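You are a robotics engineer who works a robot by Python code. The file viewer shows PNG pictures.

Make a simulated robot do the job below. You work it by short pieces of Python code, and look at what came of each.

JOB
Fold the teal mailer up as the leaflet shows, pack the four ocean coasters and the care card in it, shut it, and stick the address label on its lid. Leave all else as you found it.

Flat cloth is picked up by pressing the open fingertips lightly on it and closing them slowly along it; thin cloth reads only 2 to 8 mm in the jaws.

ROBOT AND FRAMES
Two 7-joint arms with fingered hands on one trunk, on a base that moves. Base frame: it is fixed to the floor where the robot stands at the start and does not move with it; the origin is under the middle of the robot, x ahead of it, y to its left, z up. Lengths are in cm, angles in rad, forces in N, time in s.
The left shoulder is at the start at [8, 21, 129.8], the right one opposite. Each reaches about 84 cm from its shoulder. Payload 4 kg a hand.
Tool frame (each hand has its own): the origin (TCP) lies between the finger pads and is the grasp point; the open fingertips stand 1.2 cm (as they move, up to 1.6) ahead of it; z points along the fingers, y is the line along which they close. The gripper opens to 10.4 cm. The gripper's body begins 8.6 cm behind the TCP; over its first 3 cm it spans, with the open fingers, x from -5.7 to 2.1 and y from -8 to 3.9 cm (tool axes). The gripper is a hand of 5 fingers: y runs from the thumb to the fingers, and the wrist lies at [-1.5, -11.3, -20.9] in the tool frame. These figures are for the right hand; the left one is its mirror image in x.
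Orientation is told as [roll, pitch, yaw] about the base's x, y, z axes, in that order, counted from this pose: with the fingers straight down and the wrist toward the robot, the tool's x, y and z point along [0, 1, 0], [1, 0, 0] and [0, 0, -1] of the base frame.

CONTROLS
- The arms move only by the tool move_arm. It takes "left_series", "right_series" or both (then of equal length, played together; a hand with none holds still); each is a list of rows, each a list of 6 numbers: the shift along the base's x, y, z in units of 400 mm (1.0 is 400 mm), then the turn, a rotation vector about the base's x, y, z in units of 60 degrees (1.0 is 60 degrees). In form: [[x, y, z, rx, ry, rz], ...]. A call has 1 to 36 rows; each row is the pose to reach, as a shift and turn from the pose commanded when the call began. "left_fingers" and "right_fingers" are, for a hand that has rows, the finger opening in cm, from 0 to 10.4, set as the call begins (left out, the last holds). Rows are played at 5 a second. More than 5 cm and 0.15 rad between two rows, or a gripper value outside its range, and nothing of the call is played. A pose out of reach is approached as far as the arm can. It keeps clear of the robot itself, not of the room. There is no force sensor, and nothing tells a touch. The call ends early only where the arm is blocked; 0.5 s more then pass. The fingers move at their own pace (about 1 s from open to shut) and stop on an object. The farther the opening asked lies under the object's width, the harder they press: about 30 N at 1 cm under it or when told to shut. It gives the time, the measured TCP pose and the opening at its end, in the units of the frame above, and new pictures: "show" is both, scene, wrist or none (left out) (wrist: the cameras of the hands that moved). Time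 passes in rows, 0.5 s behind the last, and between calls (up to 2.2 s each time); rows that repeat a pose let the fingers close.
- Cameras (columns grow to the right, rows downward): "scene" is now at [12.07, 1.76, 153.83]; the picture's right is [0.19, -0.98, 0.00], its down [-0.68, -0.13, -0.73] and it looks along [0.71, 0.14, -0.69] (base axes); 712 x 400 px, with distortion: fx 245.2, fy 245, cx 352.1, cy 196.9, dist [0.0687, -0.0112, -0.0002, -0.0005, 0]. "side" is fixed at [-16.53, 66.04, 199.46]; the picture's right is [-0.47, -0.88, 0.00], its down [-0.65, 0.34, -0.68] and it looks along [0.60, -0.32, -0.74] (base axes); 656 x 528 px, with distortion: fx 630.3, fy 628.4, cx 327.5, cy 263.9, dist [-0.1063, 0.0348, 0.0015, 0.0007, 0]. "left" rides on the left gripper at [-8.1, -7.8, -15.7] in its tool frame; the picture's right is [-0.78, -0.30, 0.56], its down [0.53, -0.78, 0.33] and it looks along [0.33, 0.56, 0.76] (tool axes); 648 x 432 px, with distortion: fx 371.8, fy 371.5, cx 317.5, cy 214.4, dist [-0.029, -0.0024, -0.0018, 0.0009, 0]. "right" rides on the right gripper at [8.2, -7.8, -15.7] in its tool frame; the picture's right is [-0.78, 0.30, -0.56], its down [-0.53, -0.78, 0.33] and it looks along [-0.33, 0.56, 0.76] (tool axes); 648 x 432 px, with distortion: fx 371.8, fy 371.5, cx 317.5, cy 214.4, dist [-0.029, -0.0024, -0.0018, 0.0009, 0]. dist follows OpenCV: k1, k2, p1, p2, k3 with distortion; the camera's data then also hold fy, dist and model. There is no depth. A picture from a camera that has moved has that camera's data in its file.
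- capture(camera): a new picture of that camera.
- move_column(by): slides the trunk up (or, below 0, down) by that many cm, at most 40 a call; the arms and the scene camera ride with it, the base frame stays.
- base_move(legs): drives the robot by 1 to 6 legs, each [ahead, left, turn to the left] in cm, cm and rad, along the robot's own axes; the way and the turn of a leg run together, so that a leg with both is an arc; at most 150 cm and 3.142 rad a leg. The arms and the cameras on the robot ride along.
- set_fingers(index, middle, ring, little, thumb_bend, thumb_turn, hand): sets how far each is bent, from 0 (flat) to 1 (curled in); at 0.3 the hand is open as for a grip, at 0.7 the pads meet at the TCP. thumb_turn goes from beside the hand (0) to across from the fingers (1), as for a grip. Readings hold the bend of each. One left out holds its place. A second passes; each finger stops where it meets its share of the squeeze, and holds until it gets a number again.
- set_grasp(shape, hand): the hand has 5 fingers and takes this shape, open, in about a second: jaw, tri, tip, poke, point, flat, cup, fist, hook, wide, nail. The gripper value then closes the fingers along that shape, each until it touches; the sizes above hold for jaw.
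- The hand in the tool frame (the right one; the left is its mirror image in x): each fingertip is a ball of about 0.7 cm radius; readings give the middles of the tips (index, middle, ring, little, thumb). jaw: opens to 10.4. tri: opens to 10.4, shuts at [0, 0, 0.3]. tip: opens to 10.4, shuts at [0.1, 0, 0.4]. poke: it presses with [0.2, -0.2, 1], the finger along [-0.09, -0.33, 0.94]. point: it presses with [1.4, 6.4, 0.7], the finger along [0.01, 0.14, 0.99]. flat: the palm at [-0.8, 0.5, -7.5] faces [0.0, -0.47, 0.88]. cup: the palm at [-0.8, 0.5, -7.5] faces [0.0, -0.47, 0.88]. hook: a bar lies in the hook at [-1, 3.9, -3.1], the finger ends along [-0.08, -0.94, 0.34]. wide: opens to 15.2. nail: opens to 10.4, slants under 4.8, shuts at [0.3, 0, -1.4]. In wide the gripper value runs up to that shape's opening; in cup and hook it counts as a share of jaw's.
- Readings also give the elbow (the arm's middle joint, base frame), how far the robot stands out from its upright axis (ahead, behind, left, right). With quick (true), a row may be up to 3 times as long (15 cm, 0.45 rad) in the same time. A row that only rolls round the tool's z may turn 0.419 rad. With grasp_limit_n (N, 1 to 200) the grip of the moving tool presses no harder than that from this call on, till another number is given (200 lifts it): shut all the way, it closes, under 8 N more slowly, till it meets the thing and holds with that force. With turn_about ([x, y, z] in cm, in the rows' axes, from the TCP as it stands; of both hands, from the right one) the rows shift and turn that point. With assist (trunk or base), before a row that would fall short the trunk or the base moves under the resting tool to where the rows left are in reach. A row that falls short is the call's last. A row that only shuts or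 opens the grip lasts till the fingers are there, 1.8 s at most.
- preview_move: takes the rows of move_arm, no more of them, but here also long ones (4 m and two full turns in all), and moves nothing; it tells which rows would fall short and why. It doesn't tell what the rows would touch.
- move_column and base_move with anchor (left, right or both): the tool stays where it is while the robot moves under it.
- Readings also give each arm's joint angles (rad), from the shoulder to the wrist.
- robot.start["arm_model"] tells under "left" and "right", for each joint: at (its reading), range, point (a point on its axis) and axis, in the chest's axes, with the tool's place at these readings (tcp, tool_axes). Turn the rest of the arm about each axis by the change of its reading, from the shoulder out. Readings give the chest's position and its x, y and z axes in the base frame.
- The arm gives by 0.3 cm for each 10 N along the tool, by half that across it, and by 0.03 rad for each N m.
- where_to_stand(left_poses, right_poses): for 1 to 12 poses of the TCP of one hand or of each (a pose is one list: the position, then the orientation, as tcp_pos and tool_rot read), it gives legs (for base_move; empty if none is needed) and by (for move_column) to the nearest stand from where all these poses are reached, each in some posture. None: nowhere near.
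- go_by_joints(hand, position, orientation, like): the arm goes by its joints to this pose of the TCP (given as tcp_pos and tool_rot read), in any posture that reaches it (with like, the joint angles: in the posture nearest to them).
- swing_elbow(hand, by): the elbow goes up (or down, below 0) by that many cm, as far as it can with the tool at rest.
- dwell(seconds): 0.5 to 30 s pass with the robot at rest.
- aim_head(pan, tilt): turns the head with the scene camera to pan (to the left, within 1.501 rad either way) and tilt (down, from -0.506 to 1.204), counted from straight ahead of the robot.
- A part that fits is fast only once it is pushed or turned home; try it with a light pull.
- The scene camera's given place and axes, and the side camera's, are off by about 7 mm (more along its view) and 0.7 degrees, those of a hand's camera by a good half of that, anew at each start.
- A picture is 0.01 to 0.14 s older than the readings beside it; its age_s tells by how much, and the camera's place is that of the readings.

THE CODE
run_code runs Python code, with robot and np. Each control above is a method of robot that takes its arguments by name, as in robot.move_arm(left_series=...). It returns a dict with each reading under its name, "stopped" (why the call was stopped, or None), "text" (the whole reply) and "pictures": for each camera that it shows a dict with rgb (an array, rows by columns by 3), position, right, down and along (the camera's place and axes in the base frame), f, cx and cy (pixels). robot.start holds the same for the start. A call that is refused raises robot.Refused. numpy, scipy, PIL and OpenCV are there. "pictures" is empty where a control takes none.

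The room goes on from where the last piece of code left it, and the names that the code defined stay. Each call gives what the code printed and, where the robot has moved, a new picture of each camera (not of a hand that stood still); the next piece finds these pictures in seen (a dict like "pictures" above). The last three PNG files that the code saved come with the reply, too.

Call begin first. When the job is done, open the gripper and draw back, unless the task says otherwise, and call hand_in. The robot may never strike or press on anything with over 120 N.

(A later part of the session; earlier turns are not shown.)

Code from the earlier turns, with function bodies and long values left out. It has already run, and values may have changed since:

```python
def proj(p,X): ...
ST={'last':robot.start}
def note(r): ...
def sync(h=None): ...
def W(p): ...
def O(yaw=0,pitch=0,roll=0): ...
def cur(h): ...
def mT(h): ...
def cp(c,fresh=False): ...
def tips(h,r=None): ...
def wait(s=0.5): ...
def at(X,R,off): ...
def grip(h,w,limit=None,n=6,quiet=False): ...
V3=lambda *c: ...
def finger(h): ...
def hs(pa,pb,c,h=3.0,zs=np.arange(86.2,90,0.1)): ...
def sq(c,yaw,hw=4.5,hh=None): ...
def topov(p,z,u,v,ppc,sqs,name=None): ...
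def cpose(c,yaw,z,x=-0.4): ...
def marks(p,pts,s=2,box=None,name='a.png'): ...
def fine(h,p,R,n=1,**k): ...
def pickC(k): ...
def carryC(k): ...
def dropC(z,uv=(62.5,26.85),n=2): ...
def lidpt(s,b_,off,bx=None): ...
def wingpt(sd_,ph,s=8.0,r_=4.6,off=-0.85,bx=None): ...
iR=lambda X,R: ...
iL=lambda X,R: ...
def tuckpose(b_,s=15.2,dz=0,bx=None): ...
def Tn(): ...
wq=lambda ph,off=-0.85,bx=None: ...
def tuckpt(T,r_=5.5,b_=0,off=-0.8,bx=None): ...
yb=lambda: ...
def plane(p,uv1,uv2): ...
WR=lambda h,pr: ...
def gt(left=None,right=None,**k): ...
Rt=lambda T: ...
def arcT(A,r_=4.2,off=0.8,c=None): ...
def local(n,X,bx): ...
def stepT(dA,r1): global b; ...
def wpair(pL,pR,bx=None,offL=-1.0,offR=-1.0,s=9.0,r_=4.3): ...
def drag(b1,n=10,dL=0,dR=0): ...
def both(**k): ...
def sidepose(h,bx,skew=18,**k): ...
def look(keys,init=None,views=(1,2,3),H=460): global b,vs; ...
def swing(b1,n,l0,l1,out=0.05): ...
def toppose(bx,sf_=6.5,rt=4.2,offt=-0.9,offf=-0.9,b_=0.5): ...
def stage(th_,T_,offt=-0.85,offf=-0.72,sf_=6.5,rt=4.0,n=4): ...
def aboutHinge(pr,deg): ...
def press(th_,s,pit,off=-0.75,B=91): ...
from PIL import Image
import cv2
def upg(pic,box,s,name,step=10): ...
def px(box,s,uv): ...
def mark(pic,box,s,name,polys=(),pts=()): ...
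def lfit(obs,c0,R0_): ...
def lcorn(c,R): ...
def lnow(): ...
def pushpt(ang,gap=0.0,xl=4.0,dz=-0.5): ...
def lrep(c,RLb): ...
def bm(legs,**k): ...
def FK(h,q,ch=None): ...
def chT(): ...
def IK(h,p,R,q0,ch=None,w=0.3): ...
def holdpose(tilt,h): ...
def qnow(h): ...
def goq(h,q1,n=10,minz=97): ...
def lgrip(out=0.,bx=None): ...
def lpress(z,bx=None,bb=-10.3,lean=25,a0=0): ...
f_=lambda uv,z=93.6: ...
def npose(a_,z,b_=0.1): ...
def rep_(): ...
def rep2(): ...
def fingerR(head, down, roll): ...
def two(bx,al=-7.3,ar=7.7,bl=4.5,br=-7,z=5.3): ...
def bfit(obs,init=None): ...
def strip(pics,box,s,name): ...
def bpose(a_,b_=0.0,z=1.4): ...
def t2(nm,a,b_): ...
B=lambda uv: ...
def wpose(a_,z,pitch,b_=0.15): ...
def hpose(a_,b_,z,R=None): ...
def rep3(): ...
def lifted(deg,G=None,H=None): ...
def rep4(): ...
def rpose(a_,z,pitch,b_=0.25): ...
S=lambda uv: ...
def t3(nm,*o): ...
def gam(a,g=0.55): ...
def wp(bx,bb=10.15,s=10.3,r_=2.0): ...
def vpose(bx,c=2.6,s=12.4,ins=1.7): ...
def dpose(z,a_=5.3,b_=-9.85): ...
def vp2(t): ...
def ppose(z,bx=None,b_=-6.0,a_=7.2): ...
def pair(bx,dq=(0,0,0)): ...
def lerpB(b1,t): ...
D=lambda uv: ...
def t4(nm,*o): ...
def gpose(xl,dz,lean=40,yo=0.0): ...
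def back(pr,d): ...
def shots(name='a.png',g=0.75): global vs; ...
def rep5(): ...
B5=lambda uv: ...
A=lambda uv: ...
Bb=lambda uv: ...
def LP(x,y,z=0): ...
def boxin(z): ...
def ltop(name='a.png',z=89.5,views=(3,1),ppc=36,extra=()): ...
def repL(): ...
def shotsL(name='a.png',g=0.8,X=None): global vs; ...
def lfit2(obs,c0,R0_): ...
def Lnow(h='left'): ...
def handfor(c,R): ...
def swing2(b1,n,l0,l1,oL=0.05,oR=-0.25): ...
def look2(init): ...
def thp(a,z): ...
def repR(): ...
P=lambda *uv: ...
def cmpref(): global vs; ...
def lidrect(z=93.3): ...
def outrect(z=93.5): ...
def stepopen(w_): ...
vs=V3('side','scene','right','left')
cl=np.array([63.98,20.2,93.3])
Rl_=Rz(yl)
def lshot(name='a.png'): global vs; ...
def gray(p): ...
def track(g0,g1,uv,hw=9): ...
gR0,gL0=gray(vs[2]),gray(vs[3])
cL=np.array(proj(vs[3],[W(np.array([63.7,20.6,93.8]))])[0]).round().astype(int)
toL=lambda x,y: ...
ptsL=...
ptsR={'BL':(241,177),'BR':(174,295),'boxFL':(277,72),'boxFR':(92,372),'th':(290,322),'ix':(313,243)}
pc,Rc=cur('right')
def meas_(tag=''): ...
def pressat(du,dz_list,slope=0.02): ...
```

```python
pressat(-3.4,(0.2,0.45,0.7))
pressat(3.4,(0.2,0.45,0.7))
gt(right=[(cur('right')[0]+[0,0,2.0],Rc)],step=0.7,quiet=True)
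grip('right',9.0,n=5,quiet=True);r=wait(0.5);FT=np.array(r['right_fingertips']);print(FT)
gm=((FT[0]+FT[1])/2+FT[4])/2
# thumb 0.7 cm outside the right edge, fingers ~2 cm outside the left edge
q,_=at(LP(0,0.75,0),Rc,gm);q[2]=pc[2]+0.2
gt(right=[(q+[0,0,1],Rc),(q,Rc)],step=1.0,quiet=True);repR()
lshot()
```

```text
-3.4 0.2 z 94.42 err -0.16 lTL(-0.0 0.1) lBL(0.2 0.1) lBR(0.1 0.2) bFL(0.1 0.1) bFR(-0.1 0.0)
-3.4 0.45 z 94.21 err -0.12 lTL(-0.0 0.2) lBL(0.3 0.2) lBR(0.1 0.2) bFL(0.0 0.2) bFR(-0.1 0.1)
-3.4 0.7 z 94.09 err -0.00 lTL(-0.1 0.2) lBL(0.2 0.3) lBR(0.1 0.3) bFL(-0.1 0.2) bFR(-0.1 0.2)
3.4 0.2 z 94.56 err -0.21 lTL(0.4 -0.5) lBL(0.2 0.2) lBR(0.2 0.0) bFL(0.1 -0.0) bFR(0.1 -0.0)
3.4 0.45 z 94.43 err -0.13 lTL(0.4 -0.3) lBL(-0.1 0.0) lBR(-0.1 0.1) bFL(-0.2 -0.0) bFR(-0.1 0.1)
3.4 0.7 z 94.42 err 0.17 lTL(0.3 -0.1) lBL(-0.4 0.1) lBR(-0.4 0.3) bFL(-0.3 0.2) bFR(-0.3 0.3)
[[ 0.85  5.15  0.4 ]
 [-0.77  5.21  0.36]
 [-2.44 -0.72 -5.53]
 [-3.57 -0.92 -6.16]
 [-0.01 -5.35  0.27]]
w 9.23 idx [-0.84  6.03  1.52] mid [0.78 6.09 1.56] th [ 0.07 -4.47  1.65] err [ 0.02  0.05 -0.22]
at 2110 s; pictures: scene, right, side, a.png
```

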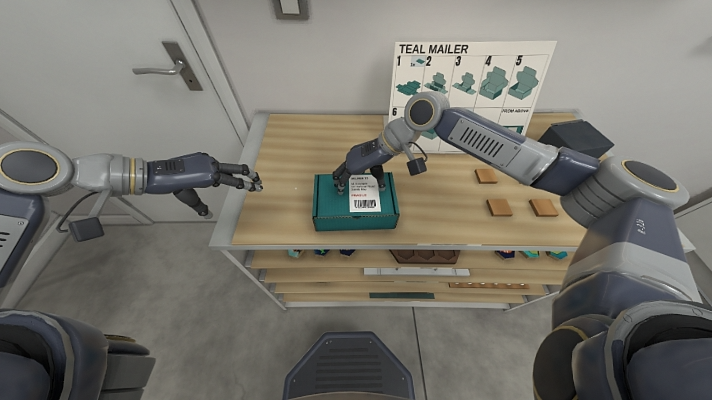

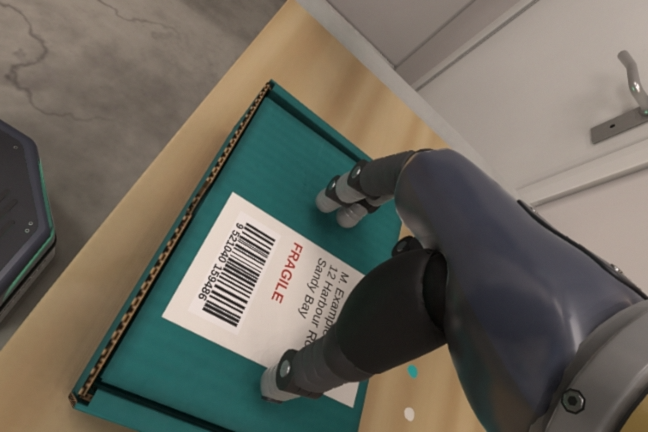

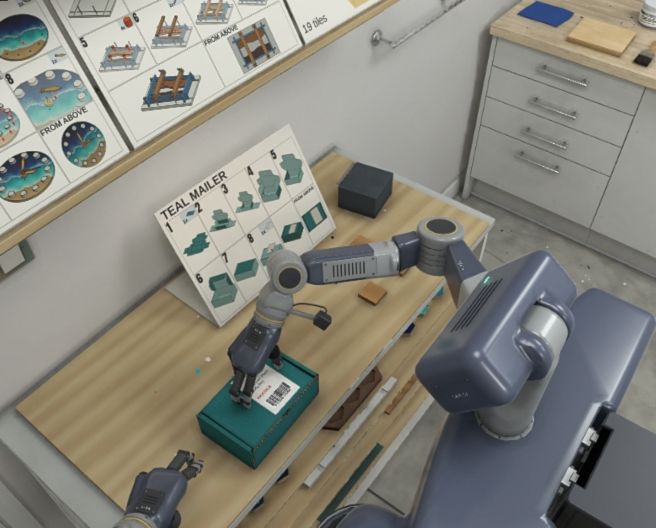

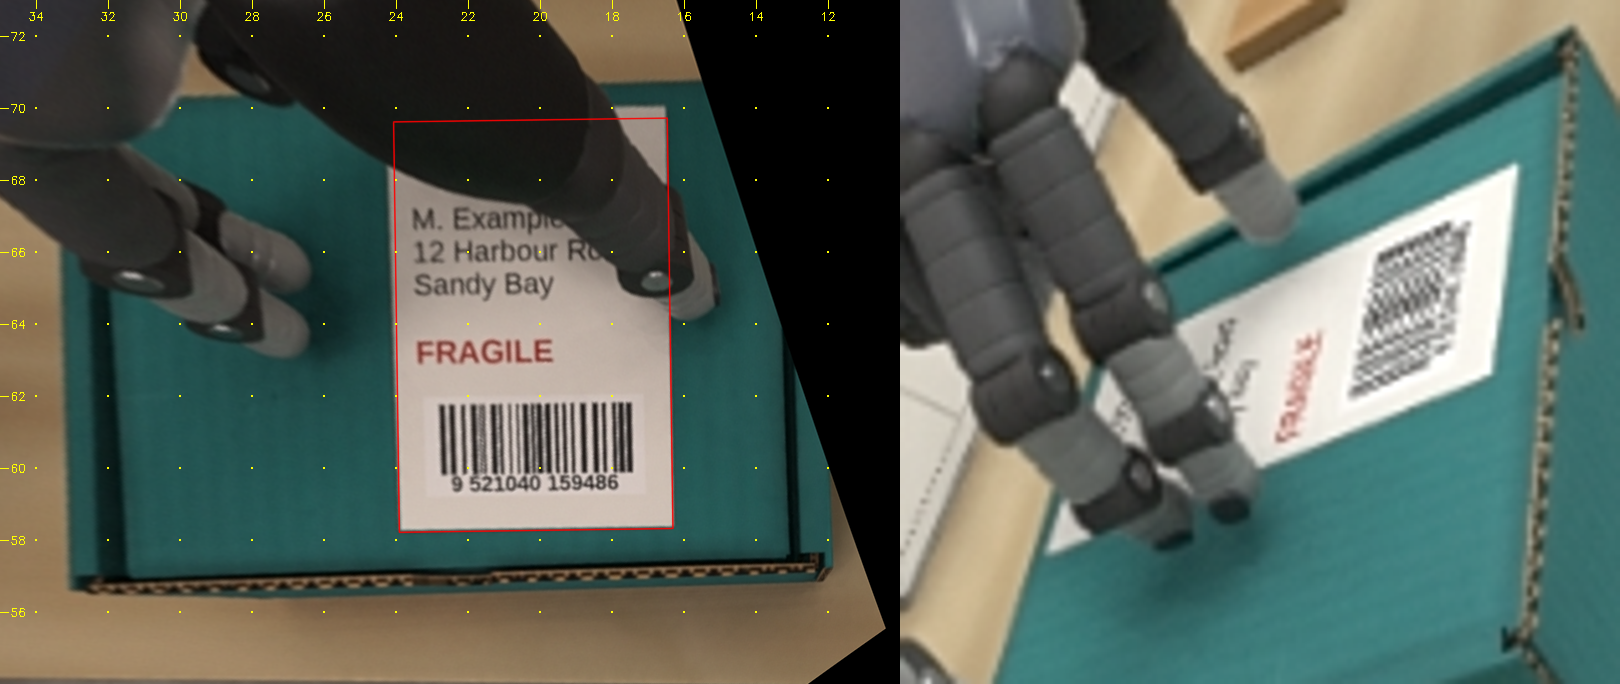

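```python
def ltrack(tag=''):
    c=gray(cp('left',True));f=lambda x:'(%.1f %.1f)'%tuple(x);T=(tips('right')-cl)@Rl_
    print(tag,'w',ST['last']['right_gripper_width'],'ix y %.2f z %.2f th y %.2f z %.2f'%(T[0,1],T[0,2],T[4,1],T[4,2]),'err %.2f'%(mT('right')[0]-cur('right')[0])[2],' '.join(k+f(track(gL0,c,v,7)) for k,v in ptsL.items() if k!='thumb'))
for dz in (0.2,0.45,0.65):
    gt(right=[([q[0],q[1],pc[2]-dz],Rc)],quiet=True);ltrack(dz)
for w_ in (8.3,7.6,6.9,6.2):
    grip('right',w_,limit=10,n=3,quiet=True);ltrack(w_)
lshot()
```

```text
0.2 w 9.23 ix y 6.07 z 1.13 th y -4.42 z 1.26 err -0.21 lTL(-0.4 0.6) lBL(0.1 0.2) lBR(0.1 0.1) bFL(-0.0 -0.1) bFR(-0.0 0.0)
0.45 w 9.22 ix y 6.09 z 0.98 th y -4.40 z 1.11 err -0.11 lTL(-0.4 0.5) lBL(0.1 0.1) lBR(0.1 0.1) bFL(0.0 0.0) bFR(-0.0 0.0)
0.65 w 9.16 ix y 6.01 z 0.81 th y -4.49 z 0.88 err -0.11 lTL(-0.6 0.8) lBL(-0.3 0.5) lBR(-0.2 0.4) bFL(-0.3 0.4) bFR(-0.3 0.3)
8.3 w 8.36 ix y 5.08 z 0.89 th y -3.17 z 0.95 err 0.11 lTL(-0.0 0.1) lBL(-0.2 0.4) lBR(-0.1 0.4) bFL(-0.2 0.3) bFR(-0.2 0.3)
7.6 w 8.16 ix y 4.92 z 0.91 th y -3.17 z 0.94 err 0.09 lTL(0.0 0.1) lBL(-0.1 0.4) lBR(-0.1 0.4) bFL(-0.2 0.3) bFR(-0.2 0.3)
6.9 w 8.16 ix y 4.92 z 0.91 th y -3.17 z 0.94 err 0.09 lTL(0.0 0.1) lBL(-0.1 0.4) lBR(-0.1 0.4) bFL(-0.2 0.3) bFR(-0.2 0.3)
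6.2 w 8.16 ix y 4.92 z 0.91 th y -3.17 z 0.94 err 0.09 lTL(0.0 0.1) lBL(-0.0 0.4) lBR(-0.0 0.4) bFL(-0.2 0.3) bFR(-0.2 0.3)
at 2116 s; pictures: scene, right, side, a.png
```

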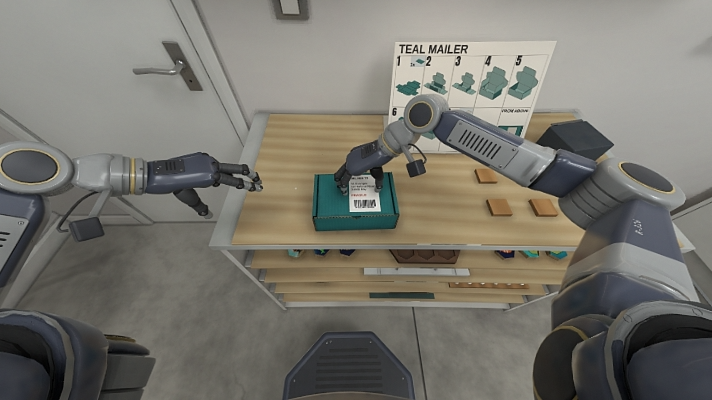

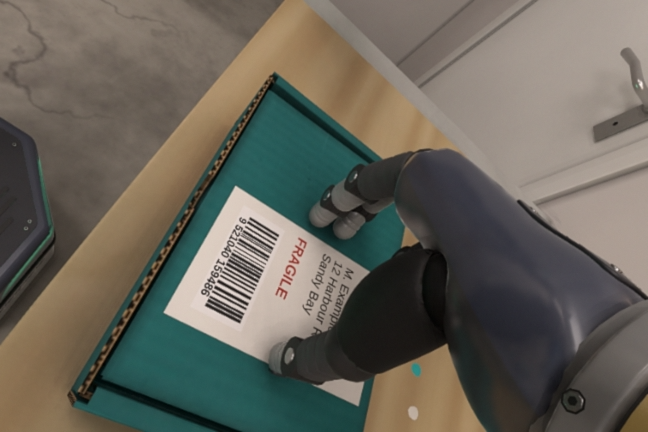

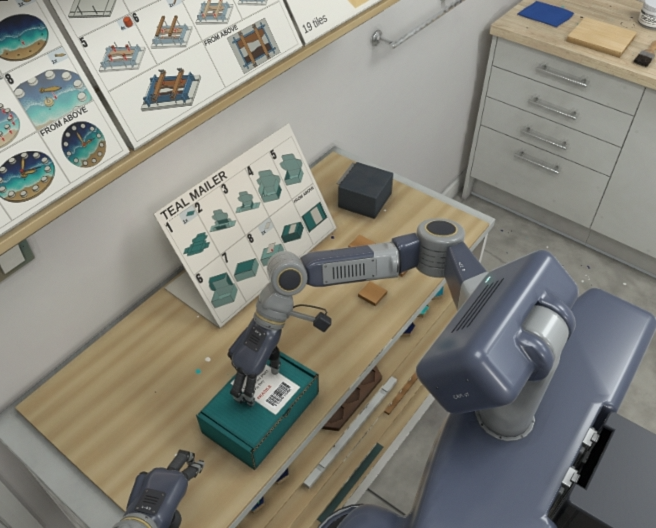

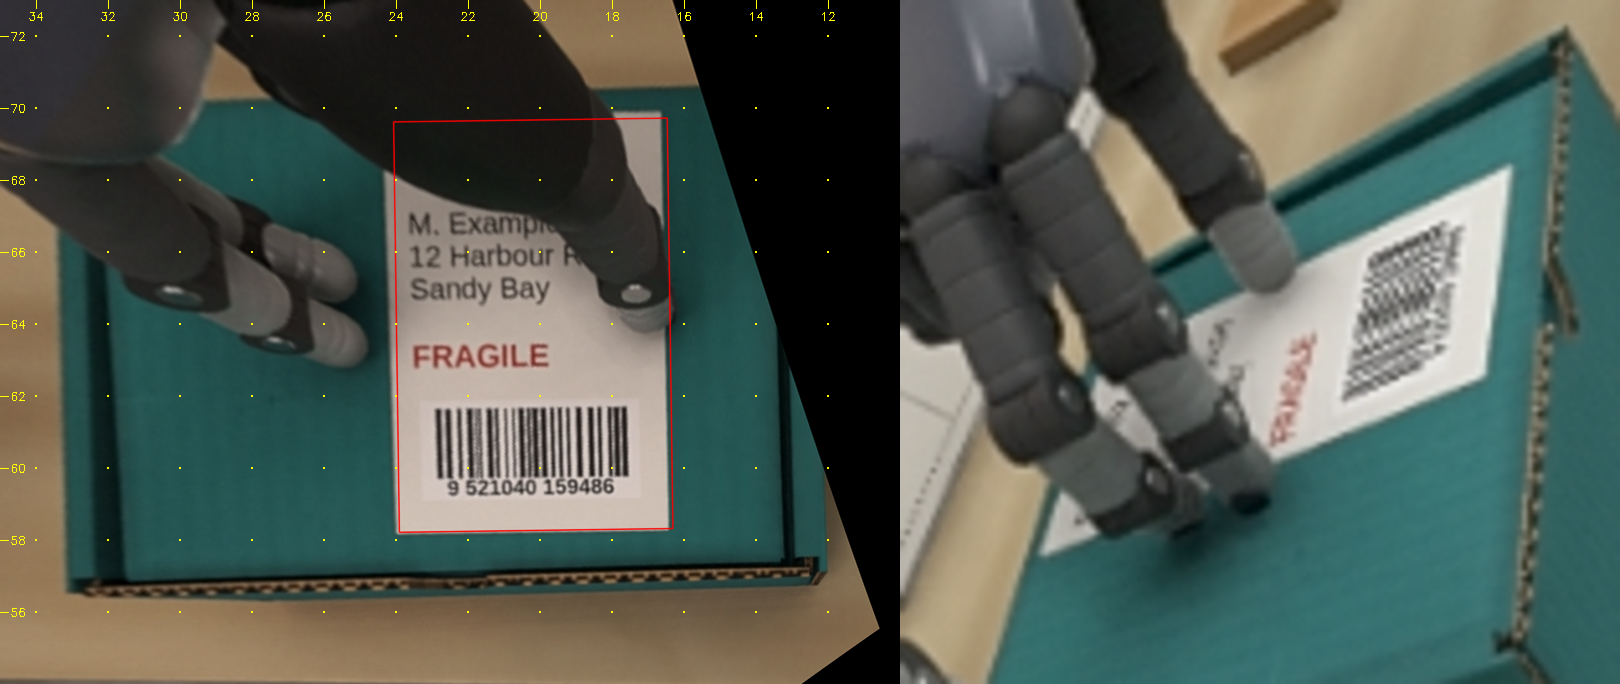

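```python
p,R=cur('right')
gt(right=[(p+[0,0,0.4],R),(p+[0,0,1.5],R)],step=0.3,quiet=True,rf=8.2)
gt(right=[(p+[0,-2,7],R),((60,2,103),O(75,-12)),((58,-3,97),O(65,-30))],rf=10.4,grasp_limit_n=200,step=2.5)
wait(3.0);ltrack('after')
vs=V3('side','scene','right','left')
ims=[]
for i in (2,3):
    c=np.array(proj(vs[i],[W(np.array([63.4,22.6,90.5]))])[0]).round().astype(int);hw=125
    c=np.clip(c,hw,np.array(vs[i]['rgb'].shape[1::-1])-hw)
    ims.append(np.array(Image.fromarray(gam(vs[i]['rgb'],.75)).crop((c[0]-hw,c[1]-hw,c[0]+hw,c[1]+hw)).resize((850,850),Image.BICUBIC)))
Image.fromarray(np.hstack(ims)).save('a.png')
s0=robot.start['pictures']['side']['rgb'];s1=vs[0]['rgb']
a=np.array(Image.fromarray(s0).crop((120,100,520,480)).resize((900,855),Image.BICUBIC));c=np.array(Image.fromarray(s1).crop((120,100,520,480)).resize((900,855),Image.BICUBIC))
Image.fromarray(np.hstack([a,c])).save('b.png')
```

```text
right tcpT [57.79 -2.83 96.83] err [-0.21  0.17 -0.17] rerr° [ 0.2 -0.3 -0.1] w 9.67 q [ 1.62  0.95 -1.39  1.64  2.06 -1.34 -1.26] elbT [ 21. -20. 102.]
after w 9.67 ix y -17.96 z 6.00 th y -27.64 z 0.36 err -0.20 lTL(-0.3 0.5) lBL(-0.0 0.5) lBR(0.0 0.4) bFL(-0.0 0.5) bFR(-0.3 0.4)
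at 2124 s; pictures: scene, right, side, a.png, b.png
```

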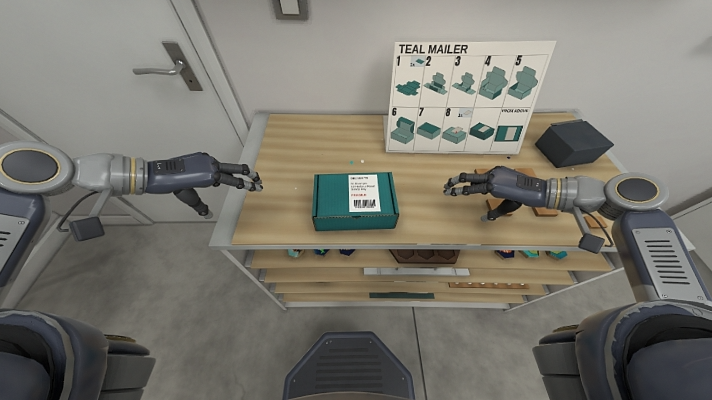

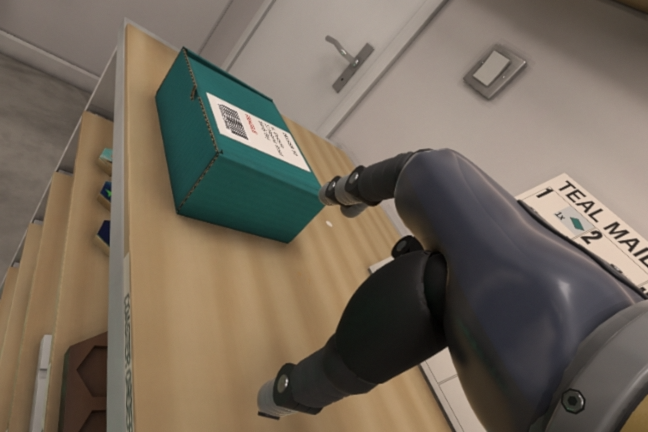

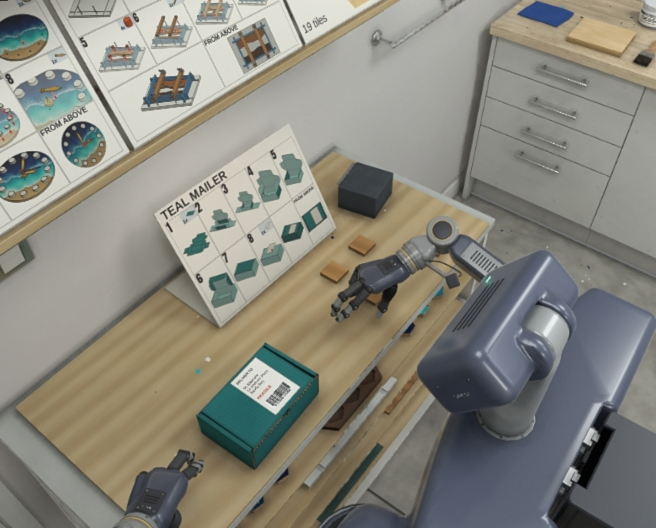

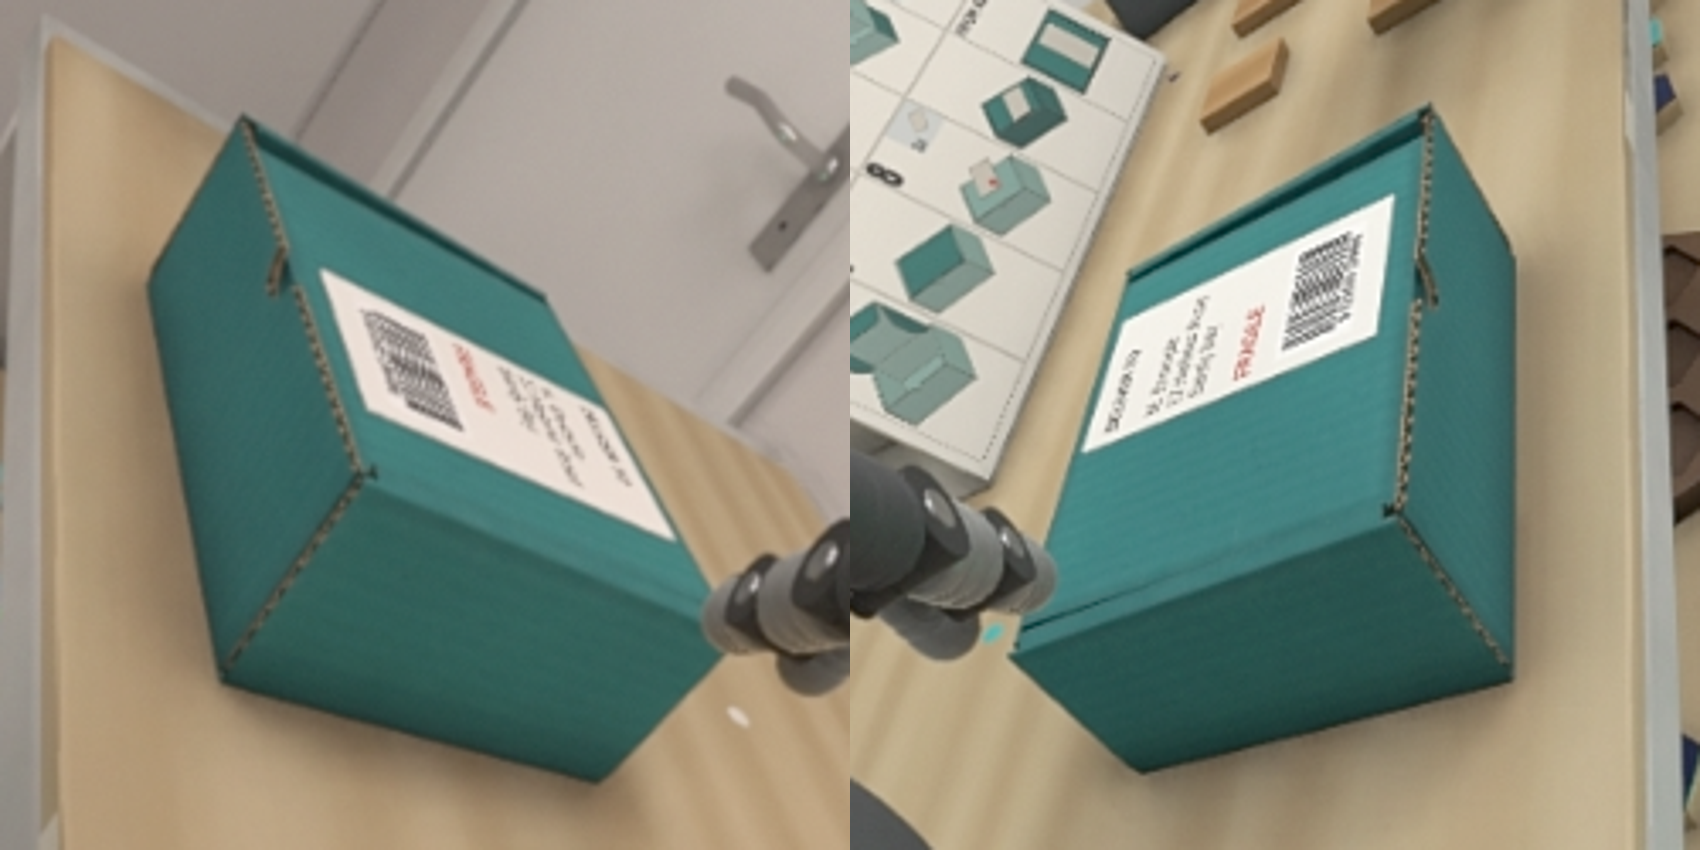

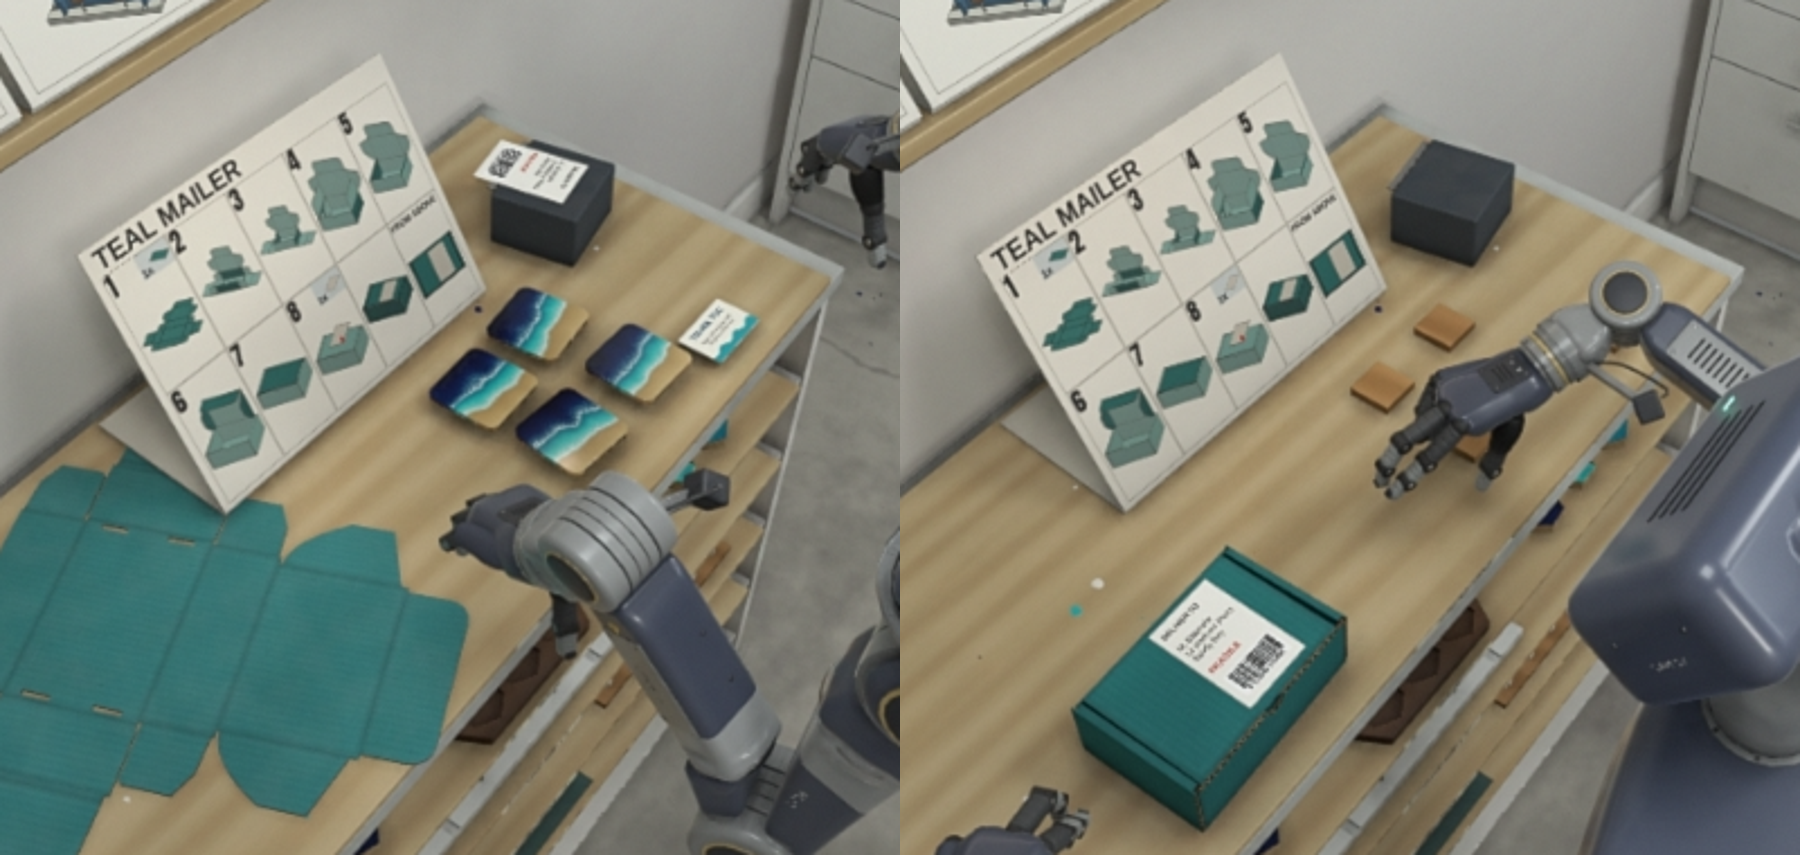

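```python
gt(left=[((53,50,108),O(-60,-15))],right=[((55,-8,106),O(60,-15))],lf=10.4,rf=10.4,step=2.5)
r=robot.move_column(by=8);note(r);sync()
bm([[-12,0,0]])
v0=V3('side','scene')
wait(10.0)
vs=V3('side','scene','right','left')
d=np.abs(v0[0]['rgb'].astype(float)-vs[0]['rgb']).mean(2)[330:480,185:335];print('box area change: mean %.2f max(blur) %.1f'%(d.mean(),cv2.GaussianBlur(d,(0,0),2).max()))
a=np.array(Image.fromarray(vs[0]['rgb']).crop((120,100,520,480)).resize((900,855),Image.BICUBIC))
c=np.array(Image.fromarray(vs[0]['rgb']).crop((185,333,335,475)).resize((900,855),Image.BICUBIC))
Image.fromarray(np.hstack([a,c])).save('a.png')
```

```text
left tcpT [ 53.13  50.   107.97] err [ 0.13 -0.   -0.03] rerr° [ 0.  -0.3  0.2] w 10.31 q [ 1.63  1.31 -1.17  1.98  2.07 -1.33 -0.69] elbT [ 21.  74. 112.]
  right tcpT [ 54.91  -7.97 105.87] err [-0.09  0.03 -0.13] rerr° [ 0.1 -0.2 -0. ] w 9.67 q [ 1.65  1.3  -1.22  1.75  2.11 -1.43 -0.95] elbT [ 20. -25. 112.]
None [ 4.3 24.6  0. ] -0.0 [ 42.8  -8.  113.8] [ 41.1  49.8 116. ]
box area change: mean 0.82 max(blur) 3.3
at 2142 s; pictures: scene, right, left, side, a.png
```

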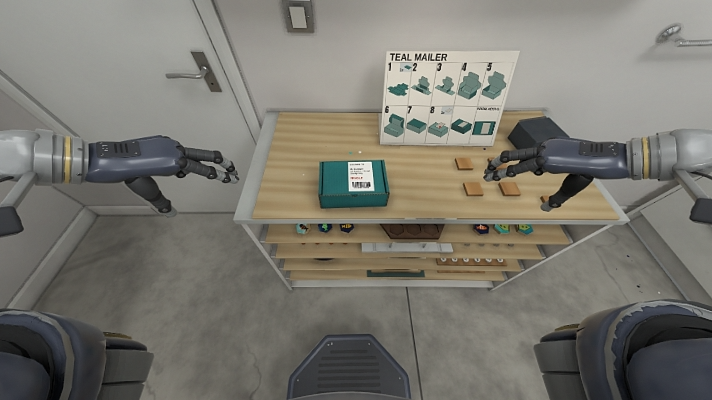

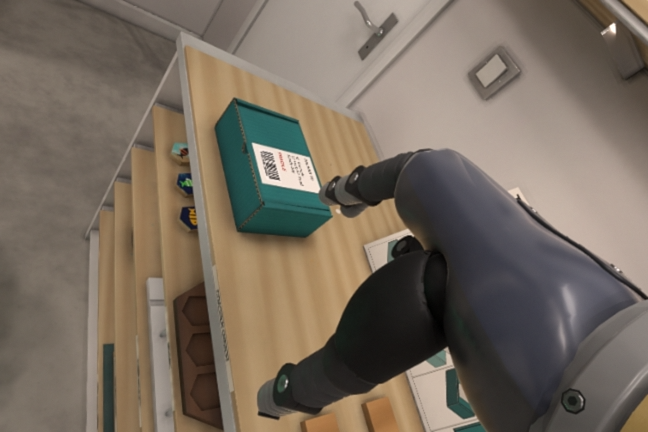

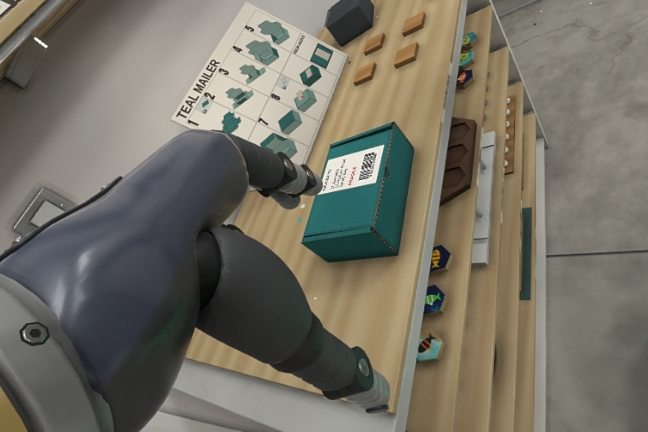

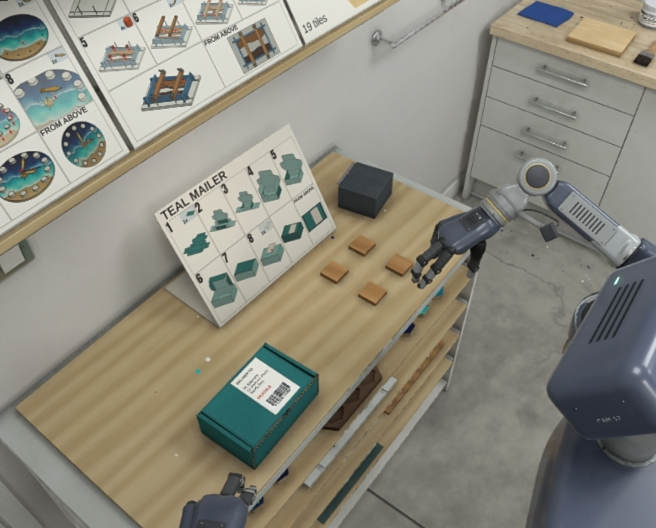

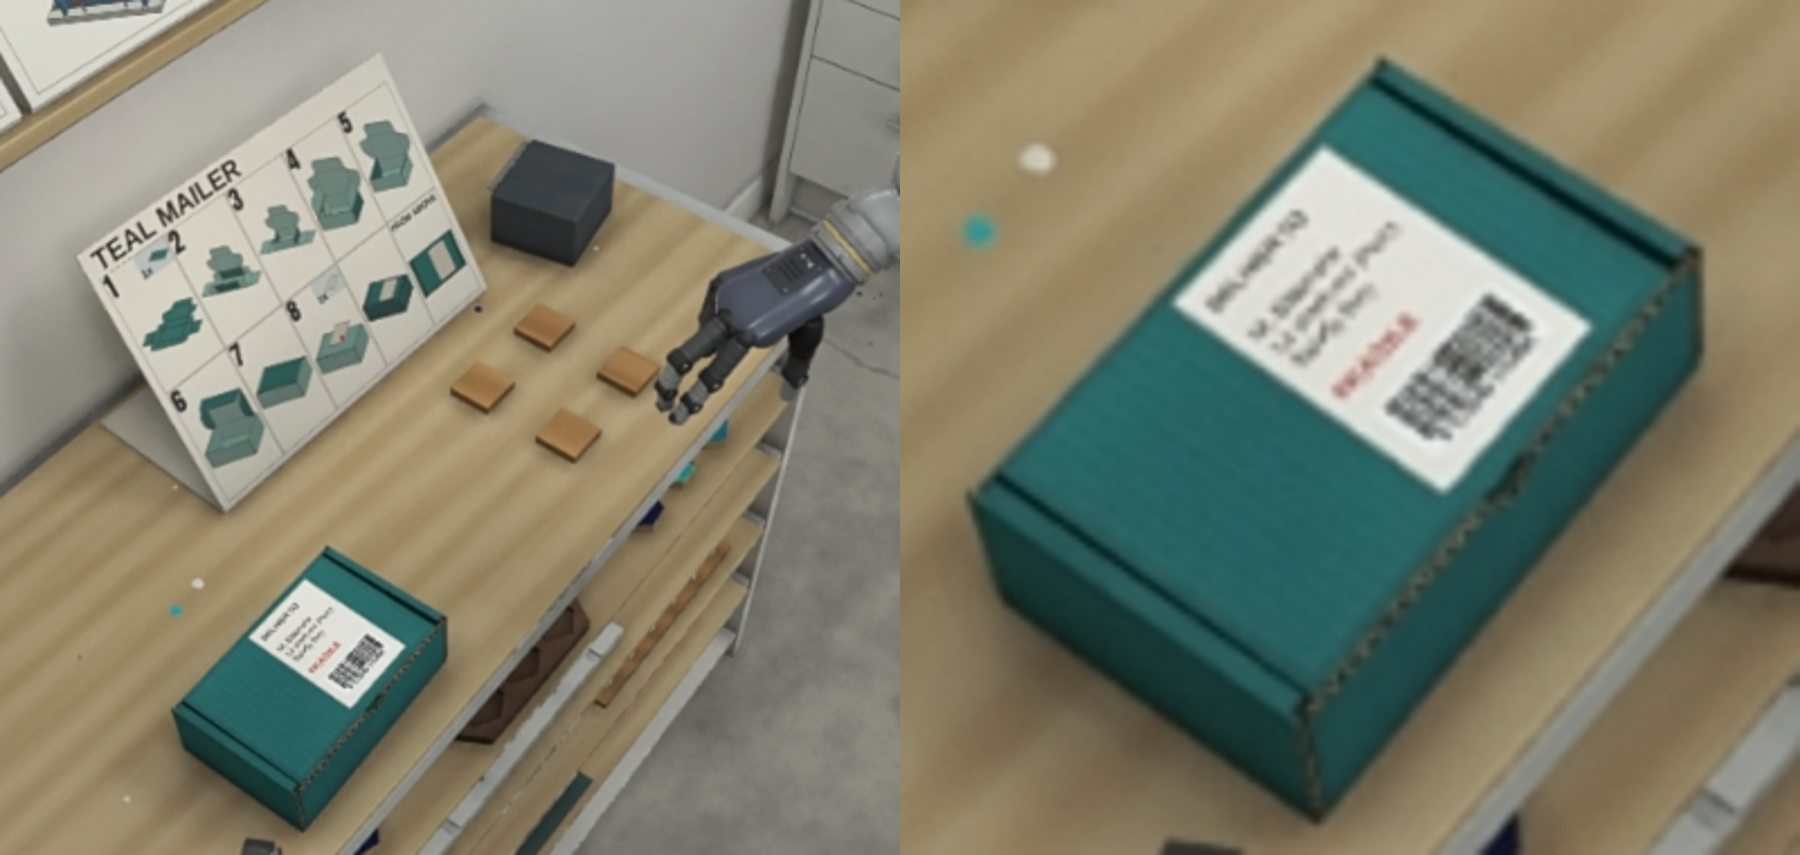

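Request:
hand_in()

```text
Handed in.
```

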